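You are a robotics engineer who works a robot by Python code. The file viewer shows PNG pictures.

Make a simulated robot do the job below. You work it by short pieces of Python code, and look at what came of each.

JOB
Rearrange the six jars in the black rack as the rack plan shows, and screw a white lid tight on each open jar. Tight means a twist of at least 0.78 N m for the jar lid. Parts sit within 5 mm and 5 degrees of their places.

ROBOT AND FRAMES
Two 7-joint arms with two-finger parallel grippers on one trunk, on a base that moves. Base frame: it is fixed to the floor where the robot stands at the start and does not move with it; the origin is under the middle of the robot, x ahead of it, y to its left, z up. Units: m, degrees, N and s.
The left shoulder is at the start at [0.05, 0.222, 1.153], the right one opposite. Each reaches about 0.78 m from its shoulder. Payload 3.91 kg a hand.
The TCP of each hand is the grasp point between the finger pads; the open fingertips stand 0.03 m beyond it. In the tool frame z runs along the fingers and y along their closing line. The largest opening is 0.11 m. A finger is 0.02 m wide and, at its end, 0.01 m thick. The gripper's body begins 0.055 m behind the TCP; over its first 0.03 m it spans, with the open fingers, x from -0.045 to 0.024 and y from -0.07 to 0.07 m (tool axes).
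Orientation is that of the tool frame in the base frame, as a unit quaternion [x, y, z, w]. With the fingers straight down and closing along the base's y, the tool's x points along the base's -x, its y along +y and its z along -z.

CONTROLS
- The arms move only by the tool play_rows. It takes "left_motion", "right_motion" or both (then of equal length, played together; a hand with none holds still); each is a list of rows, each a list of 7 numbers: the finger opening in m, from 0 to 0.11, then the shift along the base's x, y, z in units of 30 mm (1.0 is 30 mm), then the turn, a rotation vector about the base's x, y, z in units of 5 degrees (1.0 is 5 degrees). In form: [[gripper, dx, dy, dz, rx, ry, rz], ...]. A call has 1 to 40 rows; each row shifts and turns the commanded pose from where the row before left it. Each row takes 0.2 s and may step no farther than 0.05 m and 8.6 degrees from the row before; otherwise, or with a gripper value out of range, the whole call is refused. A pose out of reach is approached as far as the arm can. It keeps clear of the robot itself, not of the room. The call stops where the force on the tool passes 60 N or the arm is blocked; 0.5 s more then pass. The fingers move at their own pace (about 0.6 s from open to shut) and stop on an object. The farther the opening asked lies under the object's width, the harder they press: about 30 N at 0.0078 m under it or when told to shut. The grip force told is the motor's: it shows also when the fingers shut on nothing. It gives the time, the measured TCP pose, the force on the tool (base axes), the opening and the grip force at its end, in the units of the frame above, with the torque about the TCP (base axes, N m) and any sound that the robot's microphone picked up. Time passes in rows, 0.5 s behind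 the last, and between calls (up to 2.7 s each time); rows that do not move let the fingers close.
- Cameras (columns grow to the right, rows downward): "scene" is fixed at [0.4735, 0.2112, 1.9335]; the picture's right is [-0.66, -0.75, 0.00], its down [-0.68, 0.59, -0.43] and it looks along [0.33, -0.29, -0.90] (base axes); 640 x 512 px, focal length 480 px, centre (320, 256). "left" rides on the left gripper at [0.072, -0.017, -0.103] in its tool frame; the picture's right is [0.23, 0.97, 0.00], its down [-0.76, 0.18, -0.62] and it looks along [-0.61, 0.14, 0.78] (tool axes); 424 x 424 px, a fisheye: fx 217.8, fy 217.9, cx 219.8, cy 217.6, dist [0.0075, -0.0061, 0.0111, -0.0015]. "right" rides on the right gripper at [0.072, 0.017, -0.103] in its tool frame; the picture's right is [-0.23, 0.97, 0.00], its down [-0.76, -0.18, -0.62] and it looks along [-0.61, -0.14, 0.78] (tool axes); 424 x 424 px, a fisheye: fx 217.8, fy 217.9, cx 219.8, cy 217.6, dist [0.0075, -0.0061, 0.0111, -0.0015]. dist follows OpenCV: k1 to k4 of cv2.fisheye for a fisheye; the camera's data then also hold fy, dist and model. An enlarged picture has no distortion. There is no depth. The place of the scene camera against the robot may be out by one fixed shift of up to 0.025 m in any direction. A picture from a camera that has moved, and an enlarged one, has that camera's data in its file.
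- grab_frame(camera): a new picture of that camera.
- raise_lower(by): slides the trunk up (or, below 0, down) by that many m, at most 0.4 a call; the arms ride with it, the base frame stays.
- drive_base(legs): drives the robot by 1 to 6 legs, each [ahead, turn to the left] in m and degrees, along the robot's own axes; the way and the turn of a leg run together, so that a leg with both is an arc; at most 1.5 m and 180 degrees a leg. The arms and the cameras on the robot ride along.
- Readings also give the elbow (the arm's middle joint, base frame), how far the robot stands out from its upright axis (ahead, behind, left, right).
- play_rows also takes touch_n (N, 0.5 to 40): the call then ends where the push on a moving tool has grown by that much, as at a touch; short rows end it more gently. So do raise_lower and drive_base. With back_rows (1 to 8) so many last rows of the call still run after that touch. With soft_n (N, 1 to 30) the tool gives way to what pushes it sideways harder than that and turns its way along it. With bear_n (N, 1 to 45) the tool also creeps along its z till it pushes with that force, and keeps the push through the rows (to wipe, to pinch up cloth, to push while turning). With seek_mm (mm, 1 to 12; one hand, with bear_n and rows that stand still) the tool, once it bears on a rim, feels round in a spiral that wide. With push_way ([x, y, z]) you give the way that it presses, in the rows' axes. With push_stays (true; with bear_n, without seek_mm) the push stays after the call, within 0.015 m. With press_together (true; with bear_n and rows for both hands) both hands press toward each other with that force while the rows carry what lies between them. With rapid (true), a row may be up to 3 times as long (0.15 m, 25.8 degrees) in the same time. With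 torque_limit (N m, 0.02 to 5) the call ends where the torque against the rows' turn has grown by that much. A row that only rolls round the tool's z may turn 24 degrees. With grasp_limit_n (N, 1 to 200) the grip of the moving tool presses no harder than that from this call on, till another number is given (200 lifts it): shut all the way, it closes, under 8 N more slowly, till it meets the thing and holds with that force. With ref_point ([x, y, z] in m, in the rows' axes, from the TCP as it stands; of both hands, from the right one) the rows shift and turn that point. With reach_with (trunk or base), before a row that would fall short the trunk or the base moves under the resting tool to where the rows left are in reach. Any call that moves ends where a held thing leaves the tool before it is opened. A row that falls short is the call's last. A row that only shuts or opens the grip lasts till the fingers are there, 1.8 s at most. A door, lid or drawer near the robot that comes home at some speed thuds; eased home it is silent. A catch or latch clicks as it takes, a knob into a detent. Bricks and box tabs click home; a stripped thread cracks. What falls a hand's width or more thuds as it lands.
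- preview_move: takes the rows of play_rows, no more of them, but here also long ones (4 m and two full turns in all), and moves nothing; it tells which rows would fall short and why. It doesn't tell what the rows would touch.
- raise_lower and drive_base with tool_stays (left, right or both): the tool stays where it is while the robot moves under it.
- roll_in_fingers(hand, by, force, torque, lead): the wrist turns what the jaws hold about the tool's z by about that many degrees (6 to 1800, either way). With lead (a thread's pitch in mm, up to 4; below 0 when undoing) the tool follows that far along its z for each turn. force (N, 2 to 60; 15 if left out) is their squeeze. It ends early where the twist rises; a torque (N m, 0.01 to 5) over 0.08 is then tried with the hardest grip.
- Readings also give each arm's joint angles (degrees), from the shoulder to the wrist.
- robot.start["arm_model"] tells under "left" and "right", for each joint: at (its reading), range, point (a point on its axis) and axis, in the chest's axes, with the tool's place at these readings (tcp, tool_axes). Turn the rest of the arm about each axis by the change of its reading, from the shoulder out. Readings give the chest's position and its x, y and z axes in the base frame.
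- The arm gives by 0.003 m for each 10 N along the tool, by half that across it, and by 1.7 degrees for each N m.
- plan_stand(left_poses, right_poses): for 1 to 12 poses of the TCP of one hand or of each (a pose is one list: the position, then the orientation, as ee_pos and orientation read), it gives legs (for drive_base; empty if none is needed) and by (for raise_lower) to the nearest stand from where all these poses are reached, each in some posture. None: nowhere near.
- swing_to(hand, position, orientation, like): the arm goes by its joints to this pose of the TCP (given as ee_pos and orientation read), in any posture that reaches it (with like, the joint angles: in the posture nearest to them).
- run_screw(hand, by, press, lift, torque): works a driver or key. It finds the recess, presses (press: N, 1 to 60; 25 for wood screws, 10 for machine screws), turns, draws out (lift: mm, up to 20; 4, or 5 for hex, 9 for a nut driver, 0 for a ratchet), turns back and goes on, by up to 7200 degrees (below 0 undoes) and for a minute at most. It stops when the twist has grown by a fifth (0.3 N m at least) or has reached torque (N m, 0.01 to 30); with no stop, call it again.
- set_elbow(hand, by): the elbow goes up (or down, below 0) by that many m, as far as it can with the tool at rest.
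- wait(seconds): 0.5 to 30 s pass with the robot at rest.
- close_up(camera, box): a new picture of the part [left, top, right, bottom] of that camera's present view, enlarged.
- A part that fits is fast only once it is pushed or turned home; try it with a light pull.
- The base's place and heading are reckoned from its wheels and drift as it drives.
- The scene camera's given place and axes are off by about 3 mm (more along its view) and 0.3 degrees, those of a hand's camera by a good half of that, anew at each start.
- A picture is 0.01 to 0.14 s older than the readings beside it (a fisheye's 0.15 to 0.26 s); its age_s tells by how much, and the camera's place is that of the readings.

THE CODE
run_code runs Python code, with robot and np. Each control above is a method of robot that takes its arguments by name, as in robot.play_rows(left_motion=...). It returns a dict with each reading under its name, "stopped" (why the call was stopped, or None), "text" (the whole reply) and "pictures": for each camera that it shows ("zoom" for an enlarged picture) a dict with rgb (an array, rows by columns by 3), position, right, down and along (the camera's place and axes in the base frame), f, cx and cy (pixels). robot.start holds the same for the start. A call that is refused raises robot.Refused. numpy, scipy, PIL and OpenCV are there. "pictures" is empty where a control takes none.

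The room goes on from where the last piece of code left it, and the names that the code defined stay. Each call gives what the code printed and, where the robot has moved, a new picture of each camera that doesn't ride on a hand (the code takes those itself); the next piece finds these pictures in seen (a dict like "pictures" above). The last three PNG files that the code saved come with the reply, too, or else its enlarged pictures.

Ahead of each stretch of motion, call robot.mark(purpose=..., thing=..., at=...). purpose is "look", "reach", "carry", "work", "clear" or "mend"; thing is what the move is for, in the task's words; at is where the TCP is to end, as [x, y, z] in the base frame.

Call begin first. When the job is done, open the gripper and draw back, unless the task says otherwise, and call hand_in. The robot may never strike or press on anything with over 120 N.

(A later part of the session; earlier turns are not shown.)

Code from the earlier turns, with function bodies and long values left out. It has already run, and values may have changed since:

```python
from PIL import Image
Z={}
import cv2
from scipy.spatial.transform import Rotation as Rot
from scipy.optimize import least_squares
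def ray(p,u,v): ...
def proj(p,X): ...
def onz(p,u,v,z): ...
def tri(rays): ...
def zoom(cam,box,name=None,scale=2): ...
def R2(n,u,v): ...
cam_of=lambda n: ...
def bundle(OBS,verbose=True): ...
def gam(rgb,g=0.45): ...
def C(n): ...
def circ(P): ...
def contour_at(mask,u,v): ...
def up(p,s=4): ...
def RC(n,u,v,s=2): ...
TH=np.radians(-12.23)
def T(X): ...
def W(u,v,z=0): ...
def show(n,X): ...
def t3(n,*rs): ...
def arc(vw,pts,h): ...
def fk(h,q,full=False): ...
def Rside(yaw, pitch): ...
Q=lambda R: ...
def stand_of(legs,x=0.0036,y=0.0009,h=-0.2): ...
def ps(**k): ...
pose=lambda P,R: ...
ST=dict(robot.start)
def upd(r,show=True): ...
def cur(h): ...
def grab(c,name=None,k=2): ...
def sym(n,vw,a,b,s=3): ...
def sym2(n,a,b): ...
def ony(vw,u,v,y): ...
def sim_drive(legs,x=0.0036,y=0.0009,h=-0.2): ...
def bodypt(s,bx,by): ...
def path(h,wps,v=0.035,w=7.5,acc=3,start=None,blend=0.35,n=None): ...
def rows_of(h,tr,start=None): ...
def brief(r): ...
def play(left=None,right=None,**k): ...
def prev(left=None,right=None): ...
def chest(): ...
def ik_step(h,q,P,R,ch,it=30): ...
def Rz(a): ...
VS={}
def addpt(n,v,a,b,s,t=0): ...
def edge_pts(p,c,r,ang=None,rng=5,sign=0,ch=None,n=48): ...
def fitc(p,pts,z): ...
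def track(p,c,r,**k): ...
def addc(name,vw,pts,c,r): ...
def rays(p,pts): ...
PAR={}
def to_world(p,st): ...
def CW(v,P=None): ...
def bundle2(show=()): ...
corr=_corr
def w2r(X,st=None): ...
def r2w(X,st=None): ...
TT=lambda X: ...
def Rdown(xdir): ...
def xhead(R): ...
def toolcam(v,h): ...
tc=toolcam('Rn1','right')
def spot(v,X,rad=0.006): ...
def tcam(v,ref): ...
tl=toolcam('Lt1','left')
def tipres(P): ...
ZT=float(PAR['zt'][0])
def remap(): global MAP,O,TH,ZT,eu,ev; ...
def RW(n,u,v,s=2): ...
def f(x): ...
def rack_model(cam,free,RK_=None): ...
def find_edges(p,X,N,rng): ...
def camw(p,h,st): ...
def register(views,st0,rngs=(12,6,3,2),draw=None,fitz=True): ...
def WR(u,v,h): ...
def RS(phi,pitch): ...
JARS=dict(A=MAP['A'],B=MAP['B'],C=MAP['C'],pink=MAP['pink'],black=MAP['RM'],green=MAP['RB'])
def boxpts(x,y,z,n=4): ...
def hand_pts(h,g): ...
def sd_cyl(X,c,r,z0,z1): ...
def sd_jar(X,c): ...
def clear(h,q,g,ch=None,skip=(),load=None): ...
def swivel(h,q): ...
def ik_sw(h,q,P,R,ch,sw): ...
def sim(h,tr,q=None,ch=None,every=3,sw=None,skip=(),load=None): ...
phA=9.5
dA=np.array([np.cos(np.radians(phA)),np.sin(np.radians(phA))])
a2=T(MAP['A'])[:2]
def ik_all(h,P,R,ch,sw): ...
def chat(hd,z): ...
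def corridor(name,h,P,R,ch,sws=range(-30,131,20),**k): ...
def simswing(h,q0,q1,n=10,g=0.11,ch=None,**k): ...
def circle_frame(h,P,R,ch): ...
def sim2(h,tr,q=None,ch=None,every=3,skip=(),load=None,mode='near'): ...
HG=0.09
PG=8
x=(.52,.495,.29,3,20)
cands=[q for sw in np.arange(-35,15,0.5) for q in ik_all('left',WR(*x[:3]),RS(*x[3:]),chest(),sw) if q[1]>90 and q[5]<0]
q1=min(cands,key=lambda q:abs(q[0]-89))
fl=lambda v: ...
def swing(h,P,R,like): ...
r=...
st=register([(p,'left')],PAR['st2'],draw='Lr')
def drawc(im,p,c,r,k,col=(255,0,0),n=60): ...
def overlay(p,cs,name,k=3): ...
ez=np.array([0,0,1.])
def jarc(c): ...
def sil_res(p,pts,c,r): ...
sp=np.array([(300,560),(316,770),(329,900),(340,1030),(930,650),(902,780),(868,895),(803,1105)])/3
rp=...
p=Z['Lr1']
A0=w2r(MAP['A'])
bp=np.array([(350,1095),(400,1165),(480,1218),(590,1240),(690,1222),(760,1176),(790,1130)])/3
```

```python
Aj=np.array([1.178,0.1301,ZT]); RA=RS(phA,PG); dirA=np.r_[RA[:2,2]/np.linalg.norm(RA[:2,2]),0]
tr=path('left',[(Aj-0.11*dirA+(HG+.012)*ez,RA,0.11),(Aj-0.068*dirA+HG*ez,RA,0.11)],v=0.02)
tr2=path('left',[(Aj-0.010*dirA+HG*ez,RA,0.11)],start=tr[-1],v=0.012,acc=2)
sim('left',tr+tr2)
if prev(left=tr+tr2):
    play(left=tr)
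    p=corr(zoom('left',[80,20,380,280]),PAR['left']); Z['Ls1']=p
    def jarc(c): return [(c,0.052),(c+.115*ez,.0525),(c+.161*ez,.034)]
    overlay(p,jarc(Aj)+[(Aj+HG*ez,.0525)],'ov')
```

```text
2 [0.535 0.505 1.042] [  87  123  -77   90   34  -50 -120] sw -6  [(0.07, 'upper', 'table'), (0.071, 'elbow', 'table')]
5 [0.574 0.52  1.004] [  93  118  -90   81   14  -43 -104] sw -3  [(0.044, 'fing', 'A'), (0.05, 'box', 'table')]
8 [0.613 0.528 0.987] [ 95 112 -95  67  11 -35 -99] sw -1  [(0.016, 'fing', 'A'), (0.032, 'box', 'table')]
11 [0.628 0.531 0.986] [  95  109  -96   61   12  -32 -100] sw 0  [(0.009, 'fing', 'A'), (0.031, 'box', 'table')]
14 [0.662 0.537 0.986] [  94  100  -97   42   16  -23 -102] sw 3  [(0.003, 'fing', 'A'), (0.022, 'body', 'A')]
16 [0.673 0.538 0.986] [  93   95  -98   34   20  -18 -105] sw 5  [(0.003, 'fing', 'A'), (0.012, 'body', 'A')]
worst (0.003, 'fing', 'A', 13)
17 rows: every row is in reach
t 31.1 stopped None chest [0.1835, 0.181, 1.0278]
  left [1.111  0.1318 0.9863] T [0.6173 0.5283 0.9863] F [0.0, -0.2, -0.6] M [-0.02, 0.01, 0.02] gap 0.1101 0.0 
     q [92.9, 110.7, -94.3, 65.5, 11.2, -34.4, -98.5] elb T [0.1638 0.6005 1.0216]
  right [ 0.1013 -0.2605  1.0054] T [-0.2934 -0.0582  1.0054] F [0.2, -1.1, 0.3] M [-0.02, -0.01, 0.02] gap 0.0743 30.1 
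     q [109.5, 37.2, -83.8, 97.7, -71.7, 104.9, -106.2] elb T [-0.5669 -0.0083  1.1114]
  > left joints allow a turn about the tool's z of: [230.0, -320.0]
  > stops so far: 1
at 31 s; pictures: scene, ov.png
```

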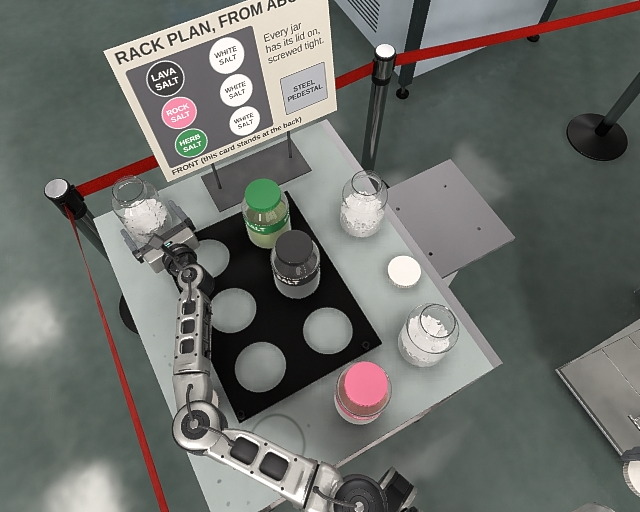

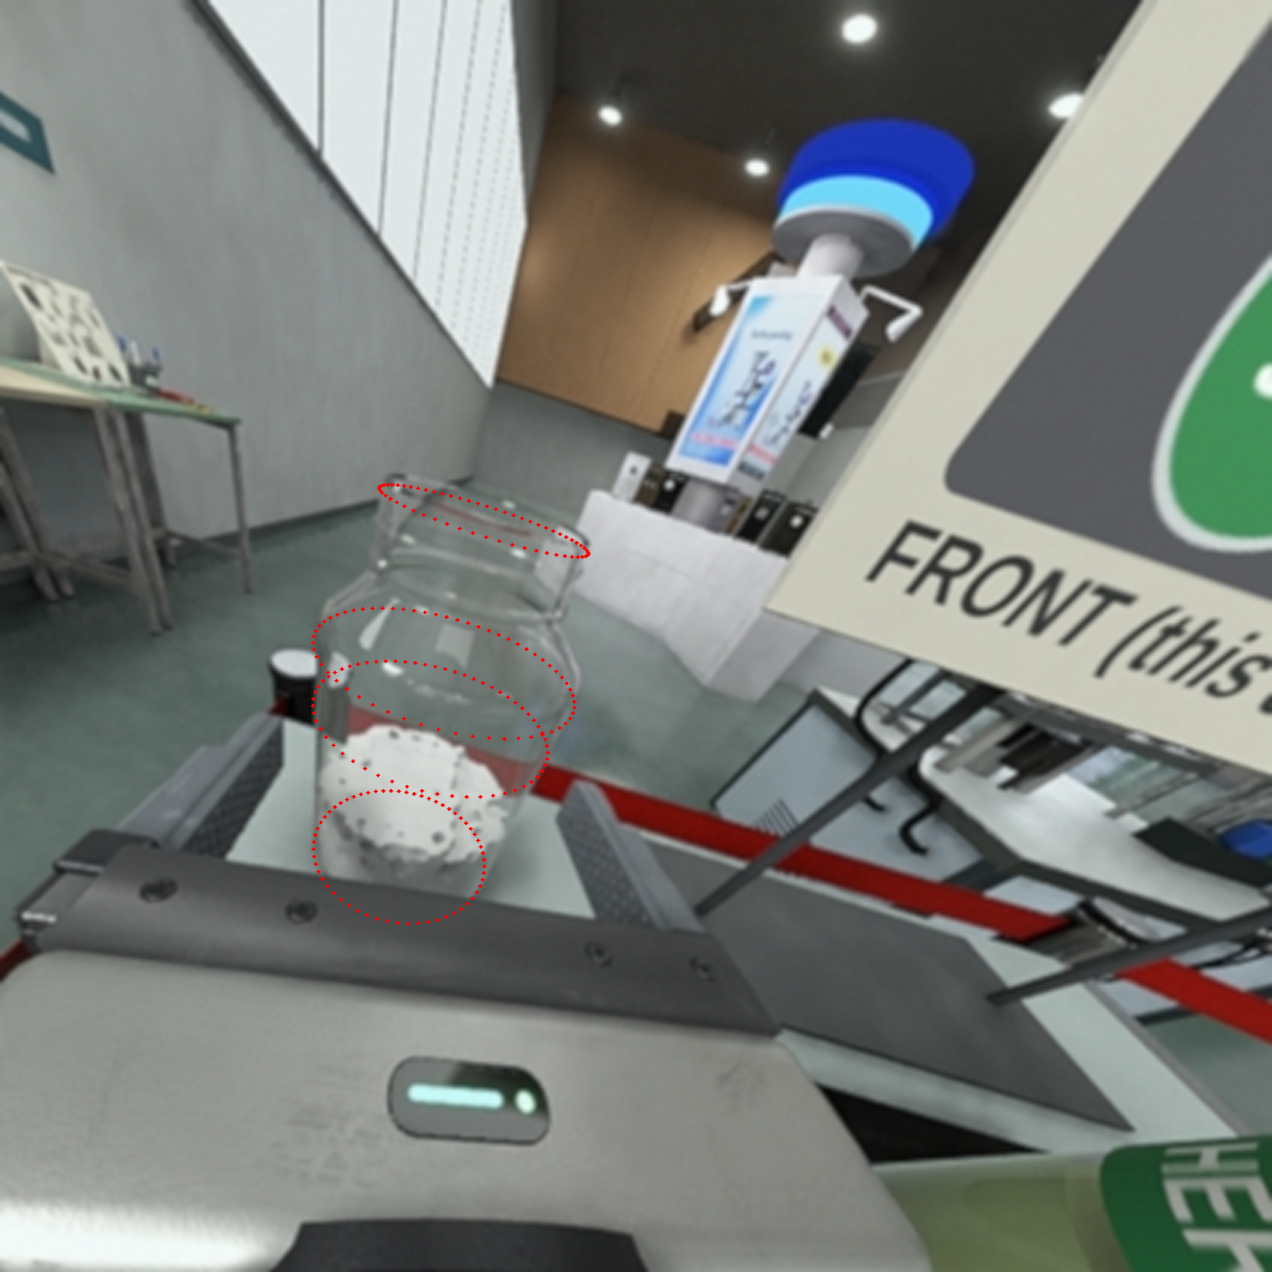

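```python
p=corr(zoom('left',[140,70,285,235]),PAR['left']); Z['Ls1']=p
overlay(p,jarc(Aj),'ov')
```

```text
at 31 s; pictures: ov.png
```

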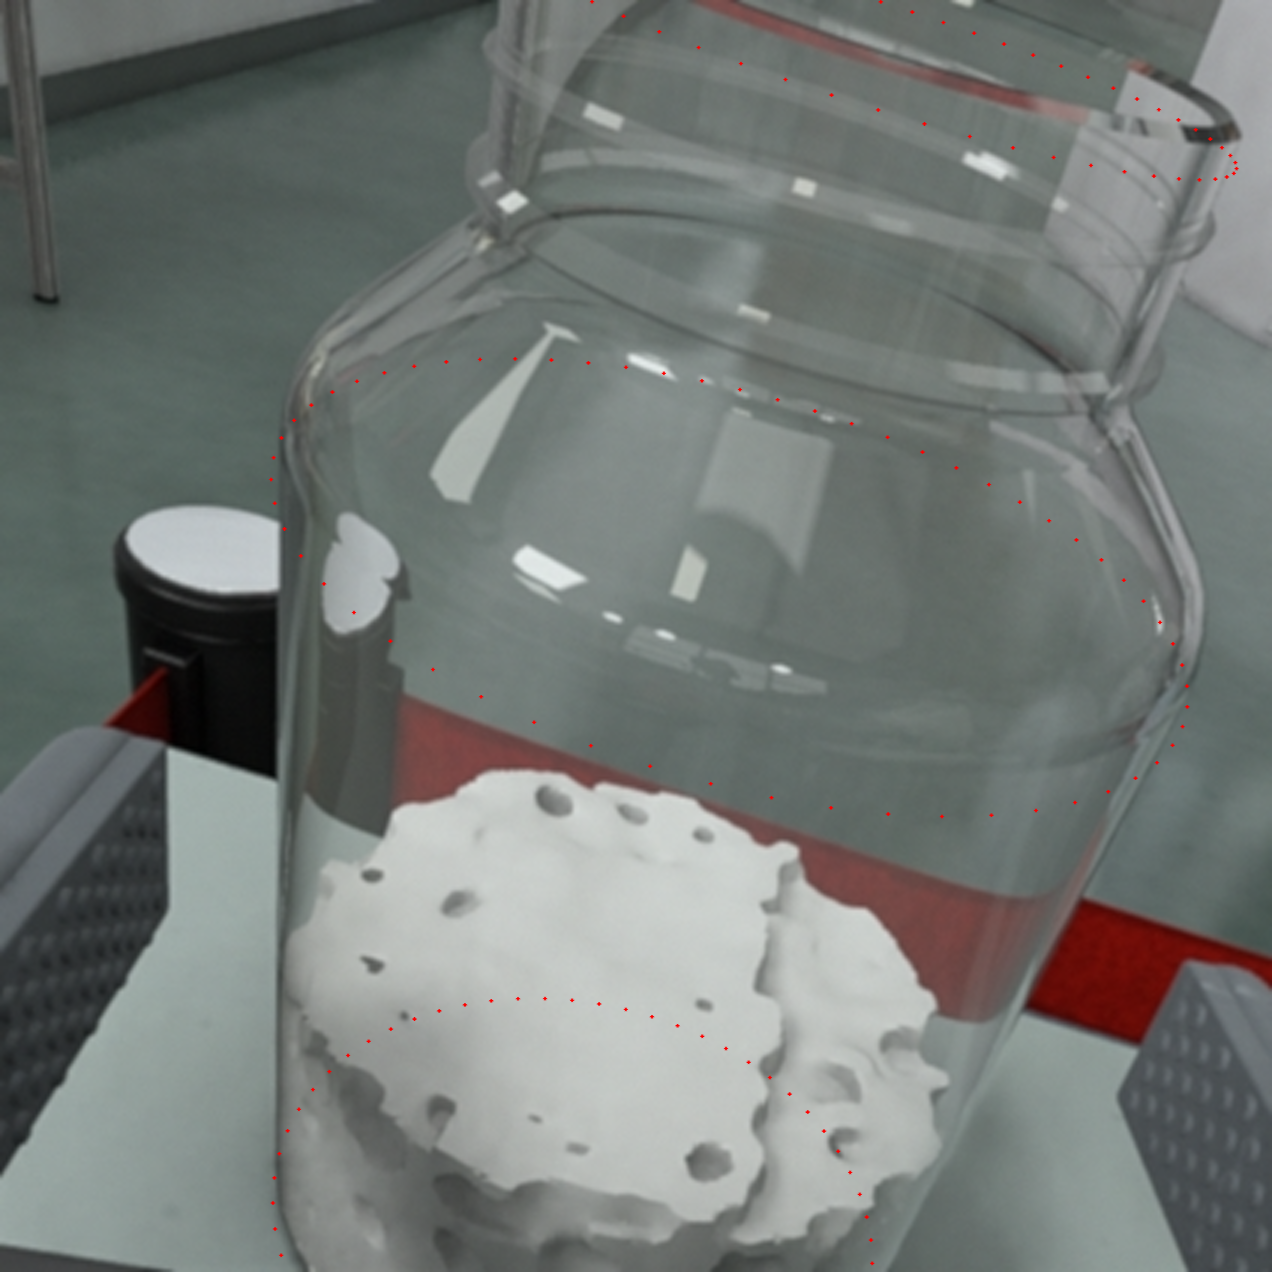

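```python
sp2=np.array([(279,520),(278,770),(277,1000),(277,1180),(1185,700),(1082,898),(1025,1010),(890,1262)])/3
p=Z['Ls1']
s=least_squares(lambda x:np.r_[sil_res(p,sp2,x[:2],x[2]),sil_res(Z['Lr1'],sp,x[:2],x[2])],[*Aj[:2],.0525]); print(s.x,s.fun)
for r_ in(.0515,.052,.0525):
    s=least_squares(lambda x:sil_res(p,sp2,x,r_),Aj[:2]); P,R=cur('left'); print(r_,s.x,R.T@(np.r_[s.x,P[2]]-P))
for n,a,b in [('h1',(640,1041),(709,1161)),('h2',(455,855),(460,903)),('h3',(387,838),(372,875)),('h4',(638,925),(704,1004)),('h5',(639,766),(704,835))]: print(n,tri([ray(Z['Lr1'],a[0]/3,a[1]/3),ray(p,b[0]/3,b[1]/3)]))
o,d=ray(p,1240/3,128/3); t=((Aj-o)[:2]@d[:2])/(d[:2]@d[:2]); X=o+t*d; print('rim',X[2]-ZT,np.linalg.norm((X-Aj)[:2]))
def tcp_from_cam(p,h):
    ref=corr(tl if h=='left' else tc,PAR[h]); Mc=np.c_[p['right'],p['down'],p['along']]; Mt=np.c_[ref['right'],ref['down'],ref['along']]; R=Mc@Mt.T
    return p['position']-R@ref['position'],R
Pc,Rc=tcp_from_cam(p,'left'); print(Pc,P,np.degrees(Rot.from_matrix(Rc@R.T).as_rotvec()),np.degrees(Rot.from_matrix(RA@R.T).as_rotvec()))
```

```text
[1.1855 0.1292 0.054 ] [ 0.     -0.     -0.0001 -0.0003 -0.0001 -0.      0.0002 -0.0001  0.0003
  0.0004 -0.0001 -0.0002 -0.0018  0.0003  0.0007  0.001 ]
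0.0515 [1.178  0.1302] [ 0.0094 -0.001   0.0663]
0.052 [1.1795 0.13  ] [ 0.0096 -0.0009  0.0679]
0.0525 [1.181  0.1298] [ 0.0098 -0.0007  0.0694]
h1 (array([1.1287, 0.1232, 0.9593]), [np.float64(0.0015835363963270807), np.float64(0.0015835363963271976)])
h2 (array([1.154 , 0.1568, 0.9726]), [np.float64(5.647747986242395e-05), np.float64(5.647747986237084e-05)])
h3 (array([1.1581, 0.1683, 0.9711]), [np.float64(0.0005950369197864319), np.float64(0.0005950369197865992)])
h4 (array([1.1515, 0.1244, 0.9646]), [np.float64(0.0012241058473554324), np.float64(0.001224105847355763)])
h5 (array([1.2115, 0.1215, 0.9514]), [np.float64(1.9821910945721015e-05), np.float64(1.982191094572721e-05)])
rim 0.1637884650850887 0.03286954844248928
[1.1114 0.1329 0.987 ] [1.111  0.1318 0.9863] [ 0.0555 -0.0274  0.1082] [-0.0039 -0.0269  0.2221]
at 31 s; pictures: none, as the robot has not moved
```

```python
P,R=cur('left')
tr=path('left',[(P+0.058*dirA,RA,0.11)],v=0.012,acc=2)
r=play(left=tr)
P1,R1=cur('left'); print(P1-P-0.058*dirA)
if r['stopped'] is None and np.linalg.norm(P1-P-0.058*dirA)<0.004:
    play(left=[(P1,R1,0.0)])
p=grab('left','Lg',2); Z['sA']=zoom('scene',[90,165,200,253],'sA')
```

```text
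t 33.0 stopped None chest [0.1835, 0.1811, 1.0278]
  left [1.1696 0.1302 0.9861] T [0.675  0.5385 0.9861] F [-0.7, -0.6, 0.8] M [-0.04, 0.01, -0.01] gap 0.1101 0.0 
     q [89.0, 95.2, -94.7, 33.8, 21.2, -18.2, -104.7] elb T [0.1979 0.5284 1.0266]
  right [ 0.1012 -0.2605  1.0054] T [-0.2935 -0.0582  1.0054] F [-0.6, 0.6, -0.8] M [-0.01, 0.03, -0.03] gap 0.0743 30.1 
     q [109.5, 37.2, -83.8, 97.7, -71.7, 104.9, -106.2] elb T [-0.5669 -0.0083  1.1114]
  > left joints allow a turn about the tool's z of: [70.0, -310.0]
  > stops so far: 1
[ 0.0006  0.0005 -0.0002]
t 33.9 stopped None chest [0.1835, 0.1811, 1.0278]
  left [1.1697 0.1302 0.986 ] T [0.6751 0.5385 0.986 ] F [-0.2, 0.8, 0.1] M [0.01, -0.03, 0.07] gap 0.101 30.4 
     q [89.1, 95.0, -95.3, 33.8, 19.3, -18.6, -102.1] elb T [0.2005 0.5278 1.0274]
  right [ 0.1013 -0.2605  1.0053] T [-0.2934 -0.0582  1.0053] F [-0.3, -0.6, 0.0] M [0.03, -0.02, -0.02] gap 0.0743 30.3 
     q [109.5, 37.2, -83.8, 97.7, -71.7, 104.9, -106.2] elb T [-0.5669 -0.0083  1.1114]
  > left_mean force: [-0.21, 0.45, 0.39]
  > right_mean force: [0.12, 0.23, -0.24]
  > left joints allow a turn about the tool's z of: [70.0, -310.0]
  > stops so far: 1
at 34 s; pictures: scene, Lg.png, sA.png
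```

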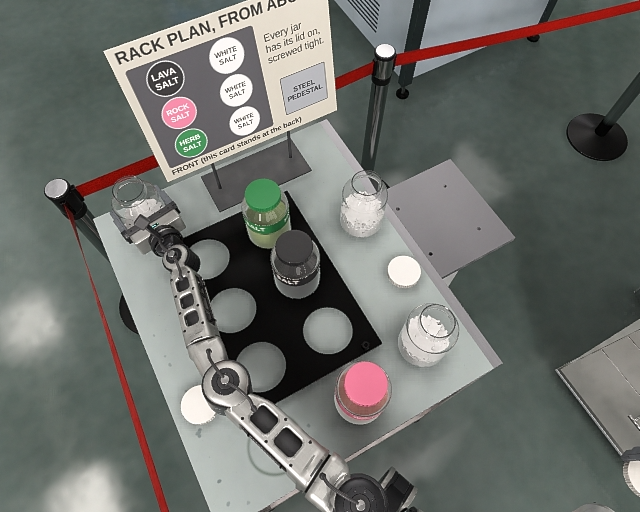

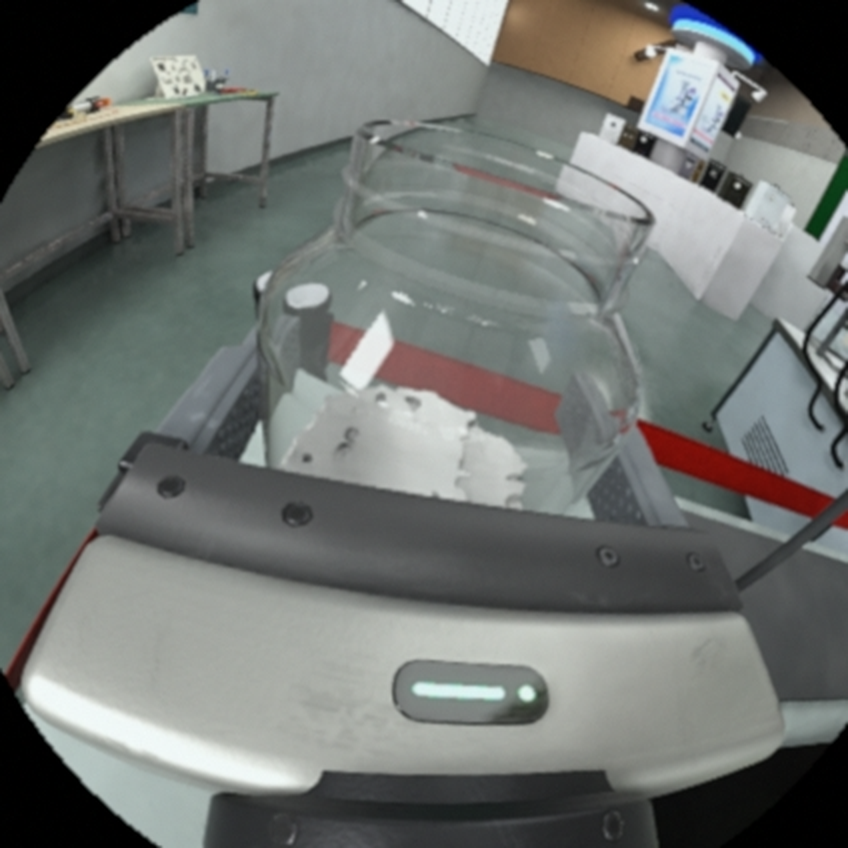

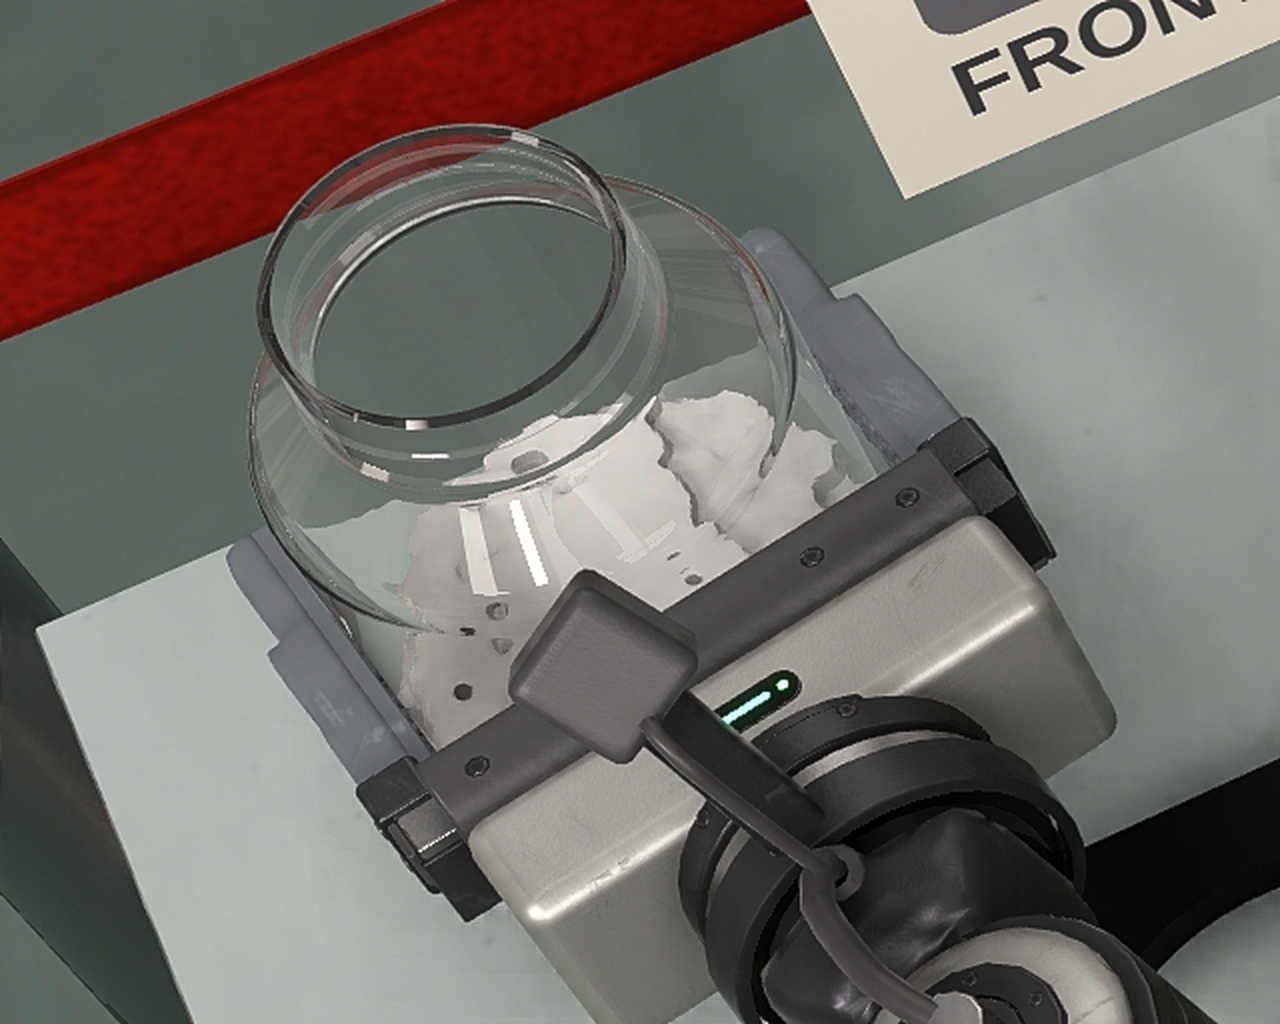

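```python
PgA,RgA=cur('left')
p=corr(zoom('left',[175,60,330,160]),PAR['left']); Z['Lrim']=p; Z['Lg']=corr(Z['Lg'],PAR['left'])
Aj=np.array([1.1795,0.130,ZT])
def jarc(c): return [(c,0.0518),(c+.115*ez,.0518),(c+.163*ez,.033)]
overlay(p,jarc(Aj),'ov')
print(tcp_from_cam(p,'left')[0],PgA)
robot.mark(purpose='carry',thing='open jar of white salt',at=fl(WR(.24,.303,HG)))
r=upd(robot.raise_lower(by=0.125),False); brief(r)
p2=corr(zoom('left',[175,60,330,160],'ov2',3),PAR['left'])
print(np.degrees(Rot.from_matrix(cur('left')[1]@RgA.T).as_rotvec()))
```

```text
[1.1684 0.1302 0.986 ] [1.1697 0.1302 0.986 ]
t 36.1 stopped None chest [0.1844, 0.1789, 1.1538]
  left [1.1697 0.1303 1.1099] T [0.6751 0.5386 1.1099] F [0.6, 0.2, -8.1] M [0.01, 0.03, -0.05] gap 0.101 29.9 
     q [91.4, 95.1, -96.7, 33.8, 20.0, -18.7, -103.9] elb T [0.1996 0.5311 1.1527]
  right [ 0.1025 -0.2598  1.1301] T [-0.2924 -0.0573  1.1301] F [-0.3, 1.4, -0.3] M [0.0, 0.03, -0.01] gap 0.0743 30.8 
     q [109.7, 37.3, -84.2, 97.9, -71.6, 104.6, -106.1] elb T [-0.5679 -0.0121  1.2406]
  > stops so far: 1
[0.2517 0.2444 0.0629]
at 36 s; pictures: scene, ov.png, ov2.png
```

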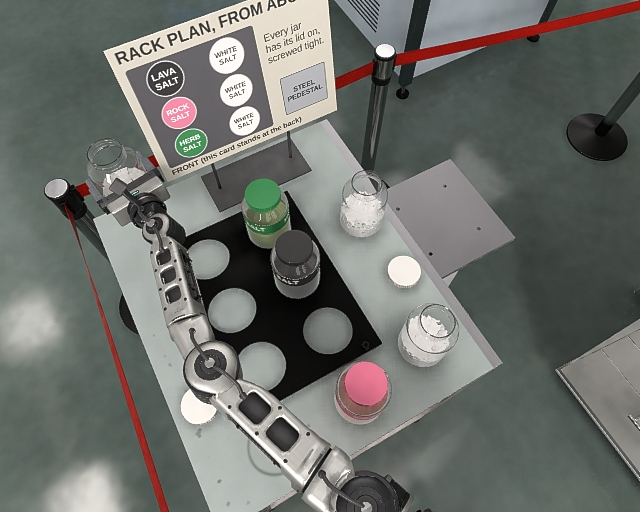

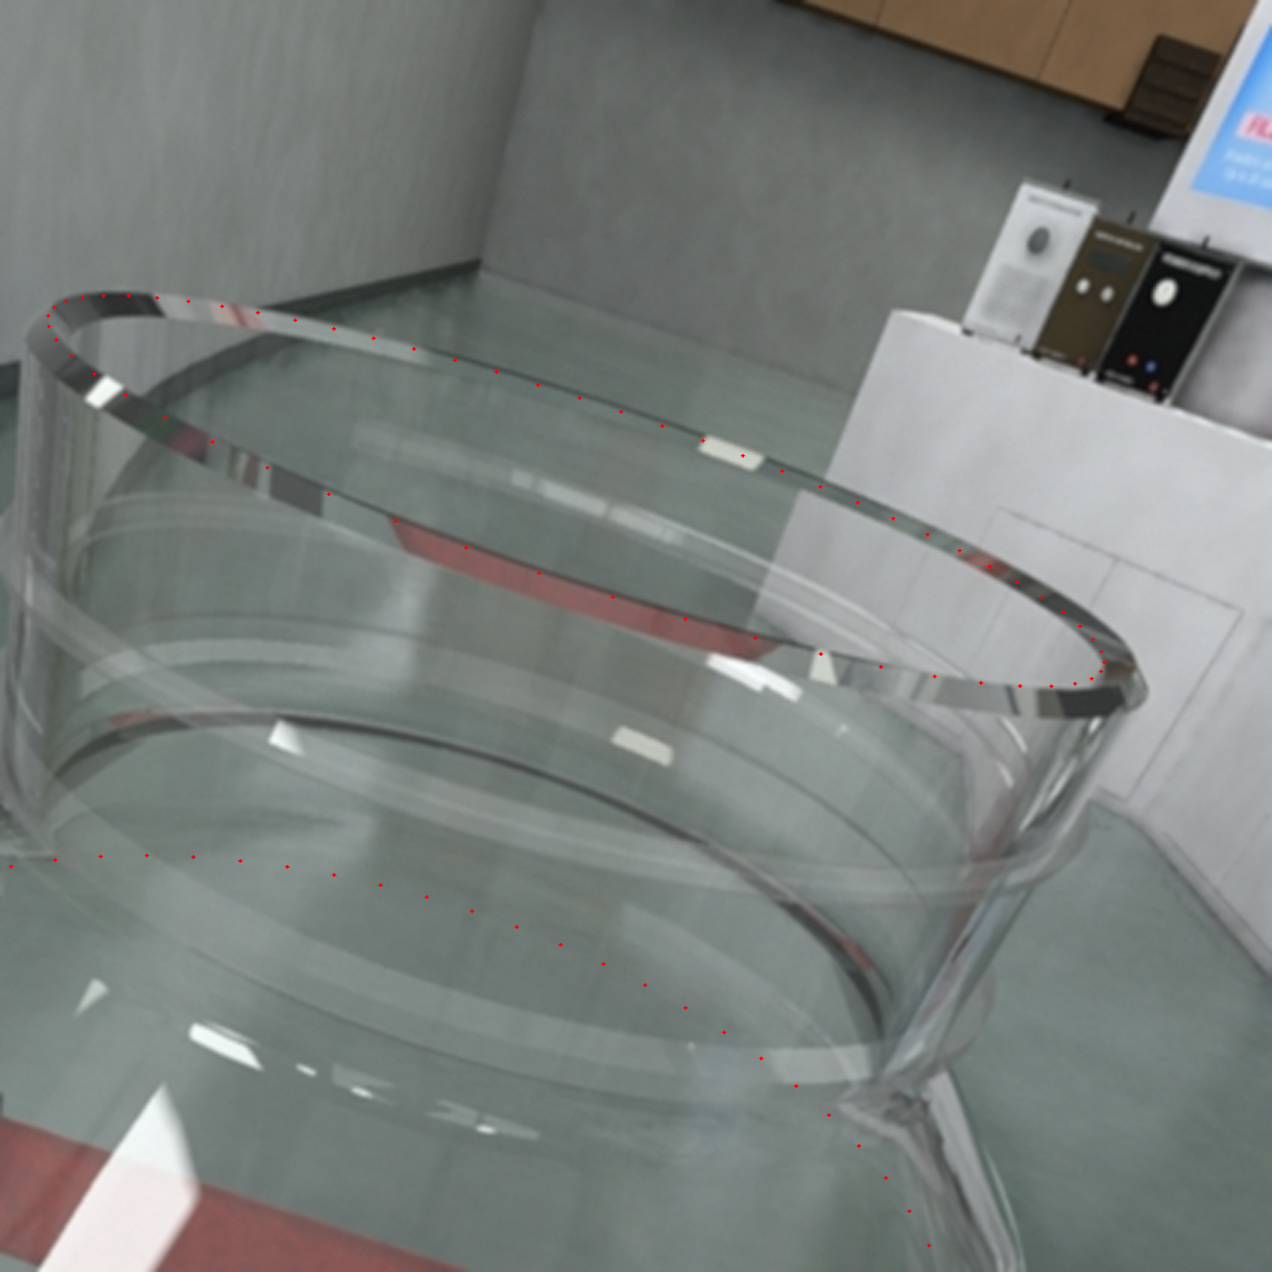

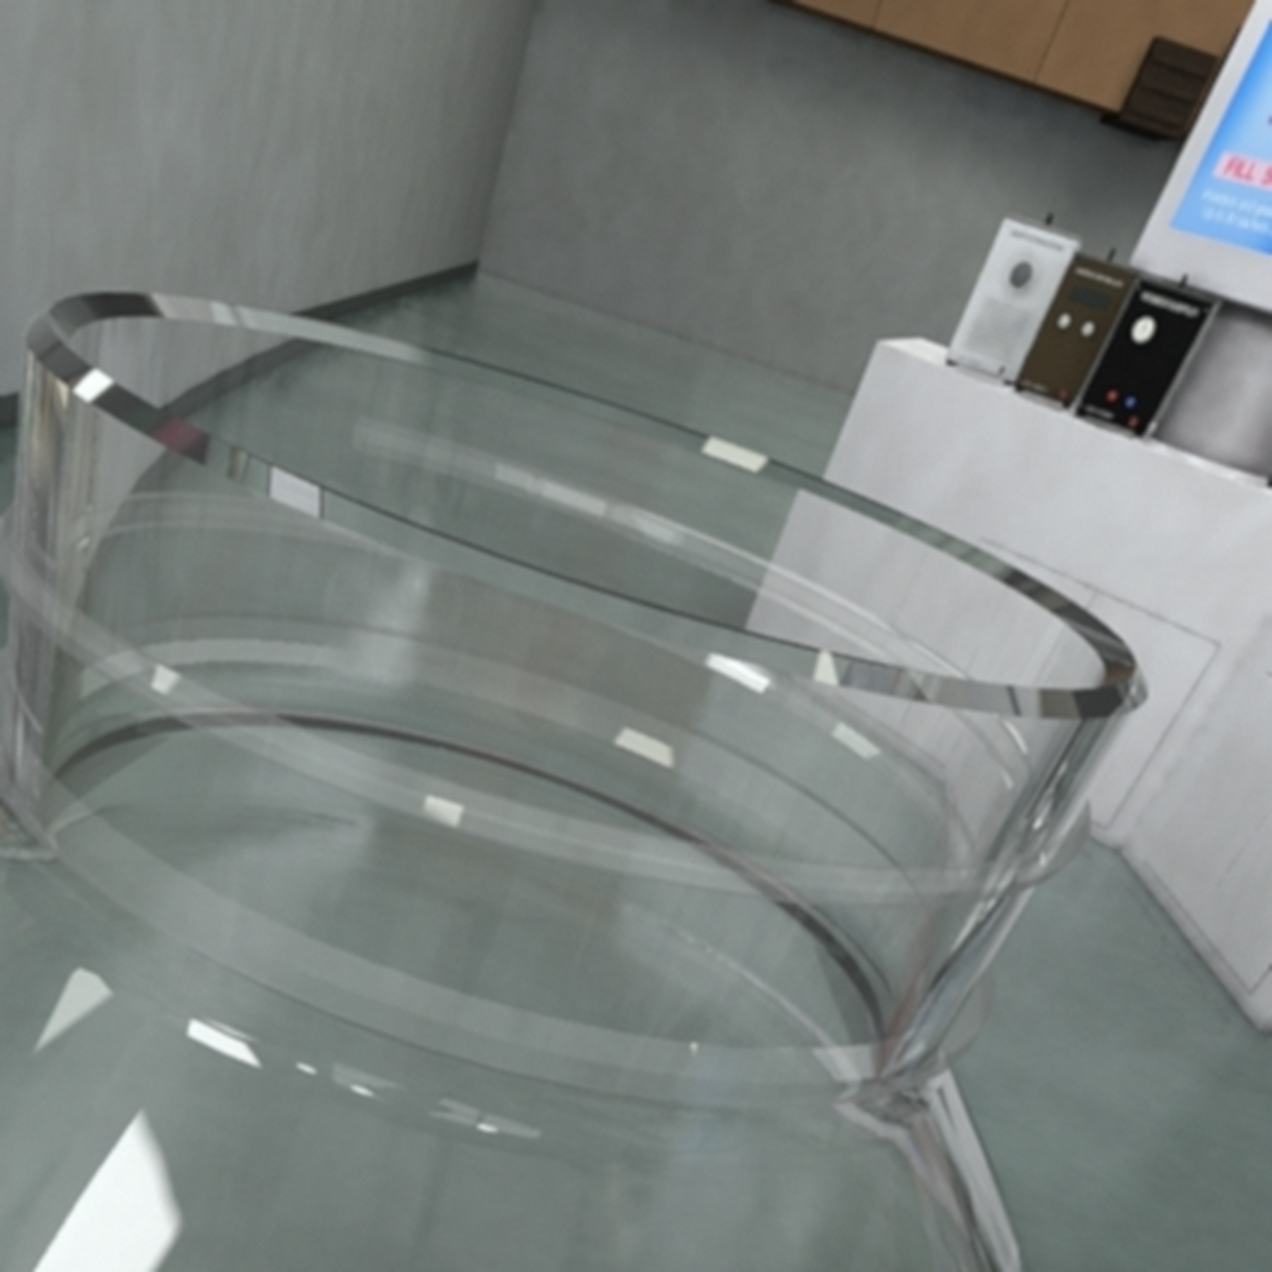

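```python
LOAD_A=RgA.T@(Aj-(PgA+[-0.0006,0,0])); print(LOAD_A)
del JARS['A']
P,R=cur('left'); hz=P[2]-ZT
tr=path('left',[(WR(.475,.49,hz),Rz(-phA)@RgA,0.0)],v=0.03)
sim('left',tr,load=LOAD_A)
c,A=chest(); Pe,Re,_=tr[-1]
emu=[(c+Rz(-a)@(Pe-c),Rz(-a)@Re,0.0) for a in np.linspace(3,69,23)]
prev(left=tr+emu)
```

```text
[-0.0873 -0.0006  0.0223]
2 [0.632 0.528 1.11 ] [ 93 108 -95  60  12 -30 -99] sw 1  [(0.111, 'body', 'green'), (0.12, 'upper', 'pink')]
5 [0.546 0.507 1.11 ] [ 94 124 -94  91   9 -40 -97] sw -1  [(0.102, 'body', 'black'), (0.106, 'body', 'green')]
8 [0.48  0.491 1.11 ] [ 94 134 -94 109   7 -46 -96] sw -1  [(0.088, 'body', 'black'), (0.099, 'load', 'green')]
9 [0.475 0.49  1.11 ] [ 94 135 -94 110   7 -46 -96] sw -1  [(0.087, 'body', 'black'), (0.099, 'load', 'green')]
worst (0.087, 'body', 'black', 9)
33 rows: every row is in reach
at 36 s; pictures: scene
```

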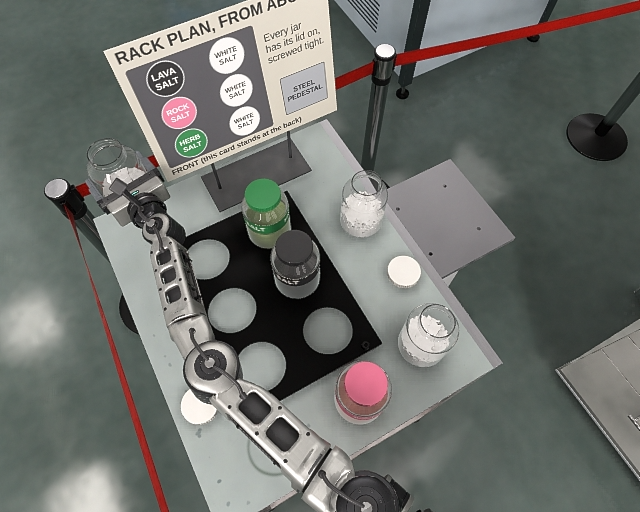

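```python
r=play(left=tr)
if r['stopped'] is None:
    r=upd(robot.drive_base(legs=[[0,69]],tool_stays='left'),False); brief(r); print(r['robot x, y, heading'],TT(chest()[0]))
pl=grab('left','Lu'); pr=grab('right','Ru')
```

```text
t 39.3 stopped None chest [0.1824, 0.1802, 1.1535]
  left [0.9631 0.1233 1.1102] T [0.4741 0.4904 1.1102] F [-0.5, 0.2, -7.9] M [0.02, 0.04, -0.01] gap 0.101 30.2 
     q [94.4, 134.7, -94.1, 110.0, 7.7, -46.1, -97.5] elb T [0.07   0.6792 1.1349]
  right [ 0.1037 -0.26    1.1308] T [-0.2911 -0.0572  1.1308] F [0.1, 0.3, 0.2] M [-0.01, 0.0, 0.0] gap 0.0743 29.8 
     q [109.7, 37.3, -84.2, 97.9, -71.6, 104.6, -106.1] elb T [-0.568  -0.0085  1.2412]
  > left joints allow a turn about the tool's z of: [210.0, -340.0]
  > stops so far: 1
t 49.8 stopped None chest [0.1842, 0.1793, 1.1548]
  left [0.9621 0.1102 1.1113] T [0.4757 0.4774 1.1113] F [-0.1, 0.6, -8.2] M [0.0, 0.03, -0.02] gap 0.101 30.3 
     q [91.2, 12.5, -97.4, 50.2, 11.5, -38.2, -91.6] elb T [0.0492 0.643  1.159 ]
  right [ 0.5616 -0.0592  1.131 ] T [0.1173 0.2312 1.131 ] F [0.9, -0.8, -0.2] M [-0.01, 0.01, 0.01] gap 0.0743 29.0 
     q [109.1, 37.1, -83.6, 97.8, -72.1, 105.1, -105.9] elb T [-0.0279 -0.0032  1.2372]
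  > stops so far: 1
[0.1805, 0.1813, -13.2] [-0.3002  0.3893  1.1548]
at 50 s; pictures: scene, Lu.png, Ru.png
```

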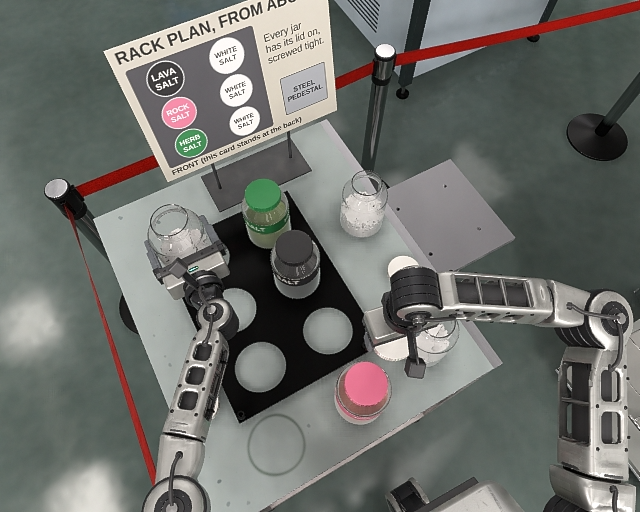

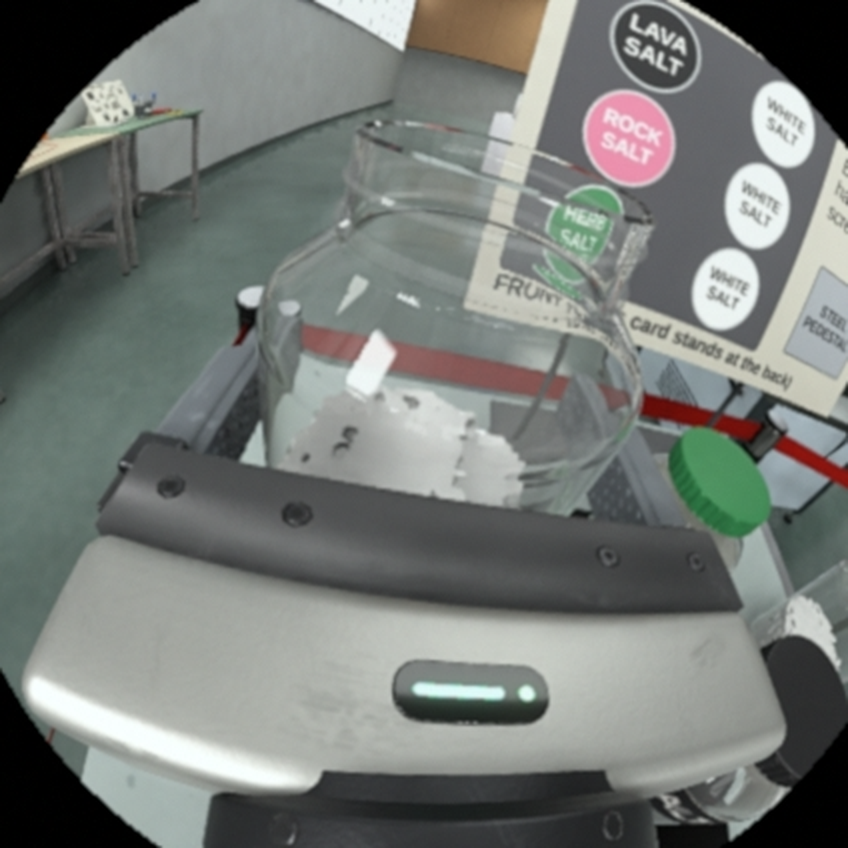

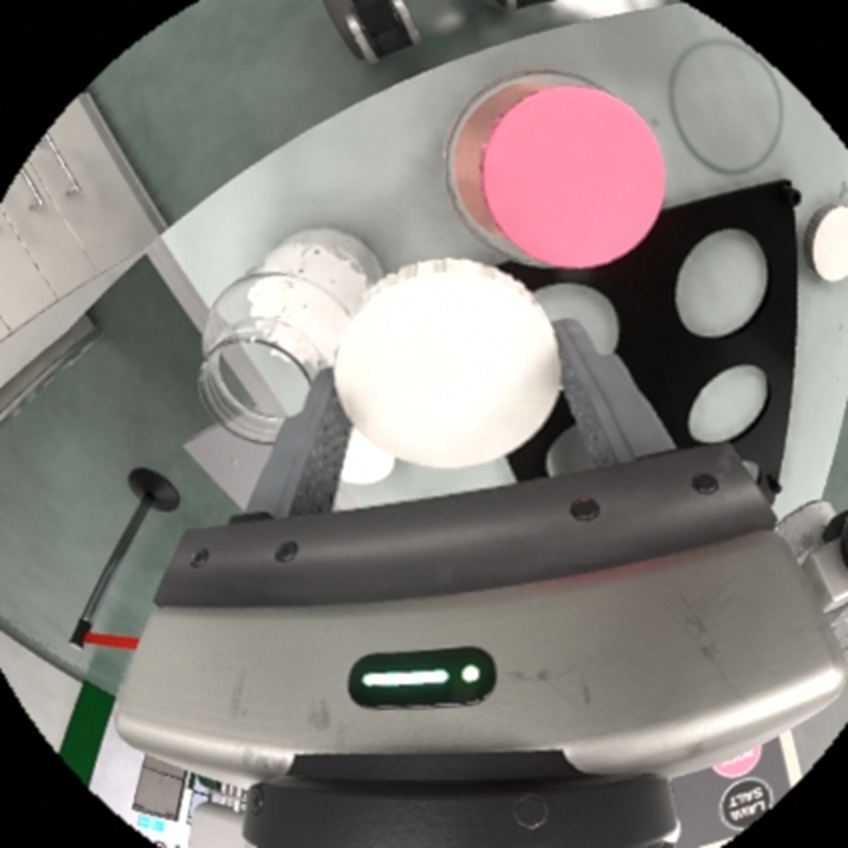

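```python
Z['Ru1']=zoom('right',[300,90,400,230]); Z['Ru2']=zoom('right',[240,120,320,245])
st=register([(pr,'right')],PAR['st2'],draw='reg')
st=register([(pr,'right'),(Z['Ru1'],'right'),(Z['Ru2'],'right')],st,rngs=(4,2))
PAR['st3']=st[:3]; STAND=3
print('corner',PAR['p_corner']-onz(camw(pr,'right',st),146/2,251/2,ZT))
c,A=chest(); print(TT(c),np.degrees(np.arctan2(A[1,0],A[0,0])+st[2]-TH))
def zhead(R): return np.degrees(np.arctan2(R[1,2],R[0,2]))
def Ryaw(R,phi): return Rz(zhead(RS(phi,0))-zhead(R))@R
def at_jar(u,v,h,R,load): return WR(u,v,h)-R@load
rf=T(MAP['RF'])
R1_,R2_=Ryaw(RgA,-48),Ryaw(RgA,-78)
tr=path('left',[(at_jar(.275,.43,.055,R1_,LOAD_A),R1_,0),(at_jar(.24,.35,.03,R2_,LOAD_A),R2_,0),(at_jar(rf[0],rf[1],.02,R2_,LOAD_A),R2_,0)],v=0.028,w=6.5)
sim('left',tr,load=LOAD_A,every=2); prev(left=tr)
```

```text
reg [0.0006 0.0022 0.0051 0.0012] +- [0.0004 0.0004 0.0019 0.0006] n 136 inl 119 med 0.27
reg [0.0007 0.0029 0.003  0.0006] +- [0.0002 0.0001 0.0008 0.0002] n 234 inl 178 med 0.25
corner [-0.003   0.0001 -0.    ]
[-0.2962  0.3872  1.1548] -0.9780188901658149
1 [0.461 0.482 1.106] [ 91  17 -97  59  10 -38 -90] sw 7  [(0.083, 'body', 'black'), (0.093, 'load', 'green')]
3 [0.414 0.471 1.09 ] [ 90  28 -97  77   4 -35 -88] sw 6  [(0.076, 'load', 'black'), (0.079, 'fing', 'black')]
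5 [0.363 0.46  1.073] [ 87  36 -97  89  -1 -28 -86] sw 4  [(0.06, 'load', 'black'), (0.067, 'fing', 'black')]
7 [0.312 0.448 1.056] [ 83  43 -95  98  -8 -19 -86] sw 3  [(0.059, 'load', 'black'), (0.08, 'fing', 'black')]
9 [0.271 0.43  1.04 ] [ 79  46 -92 101 -13  -7 -86] sw 0  [(0.065, 'load', 'black'), (0.084, 'box', 'table')]
11 [0.253 0.4   1.029] [ 75  42 -88  96 -16   8 -87] sw -2  [(0.059, 'load', 'black'), (0.072, 'box', 'table')]
13 [0.242 0.365 1.018] [ 74  36 -87  87 -16  21 -89] sw -4  [(0.049, 'fing', 'black'), (0.05, 'fing', 'pink')]
15 [0.24  0.321 1.009] [ 73  28 -87  81 -17  23 -90] sw -6  [(0.034, 'fing', 'black'), (0.037, 'fing', 'pink')]
17 [0.241 0.303 1.006] [ 73  25 -87  79 -17  22 -90] sw -6  [(0.029, 'body', 'pink'), (0.033, 'fing', 'black')]
worst (0.029, 'body', 'pink', 17)
18 rows: every row is in reach
at 50 s; pictures: scene, reg.png
```

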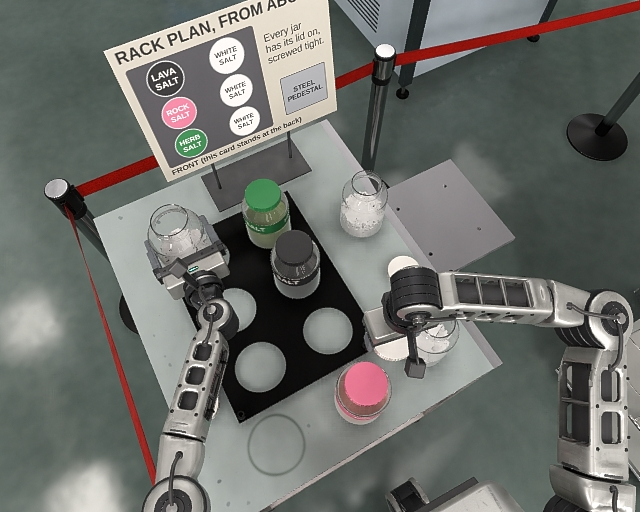

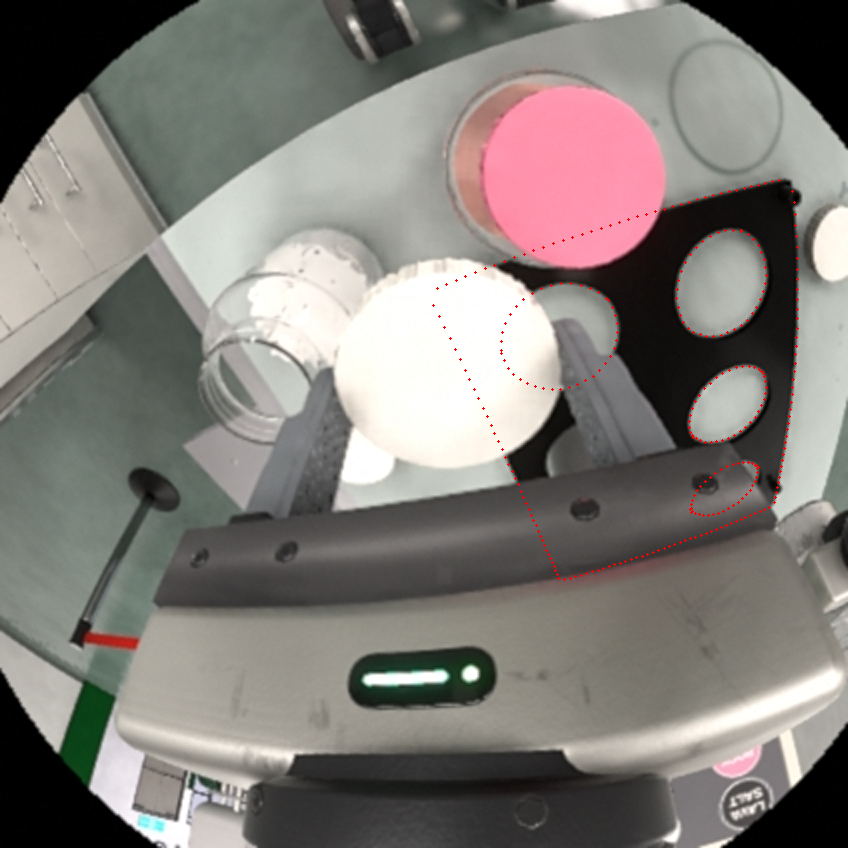

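```python
for sh_ in(0,0.5):
    p=dict(pr); p['cx']+=sh_; p['cy']+=sh_; register([(p,'right')],st,rngs=(3,2))
register([(Z['Ru1'],'right'),(Z['Ru2'],'right')],st,rngs=(4,2))
def zoom_at(h,Xw,half,name=None,k=2):
    f=robot.grab_frame(camera=h)['pictures'][h]; q=corr(f,PAR[h]) if h=='scene' else camw(f,h,PAR['st%d'%STAND]); u=proj(q,Xw)[0]; Hh,Ww=f['rgb'].shape[:2]; hx=half*Ww/Hh
    p=zoom(h,[max(0,u[0]-hx),max(0,u[1]-half),min(Ww,u[0]+hx),min(Hh,u[1]+half)],name,k)
    if name: Z[name]=p
    return p
zoom_at('right',PAR['p_corner'],22,'Ru3'); zoom_at('right',PAR['p_scrFL'],20,'Ru4'); zoom_at('right',PAR['p_s0'],25,'Ru5')
for v in('Ru','Ru1','Ru2','Ru3','Ru4','Ru5'): VS[v]=(3,'Ru')
print(spot('Ru5',PAR['p_s0']))
```

```text
reg [0.0006 0.0022 0.005  0.0012] +- [0.0005 0.0004 0.002  0.0006] n 136 inl 119 med 0.27
reg [0.0016 0.0027 0.0058 0.0023] +- [0.0004 0.0004 0.0019 0.0006] n 136 inl 115 med 0.25
reg [0.0008 0.0029 0.0029 0.0004] +- [0.0002 0.0001 0.0008 0.0003] n 98 inl 71 med 0.21
(array([175.7743, 255.773 ]), np.float64(31.012564524405292))
at 50 s; pictures: Ru3.png, Ru4.png, Ru5.png
```

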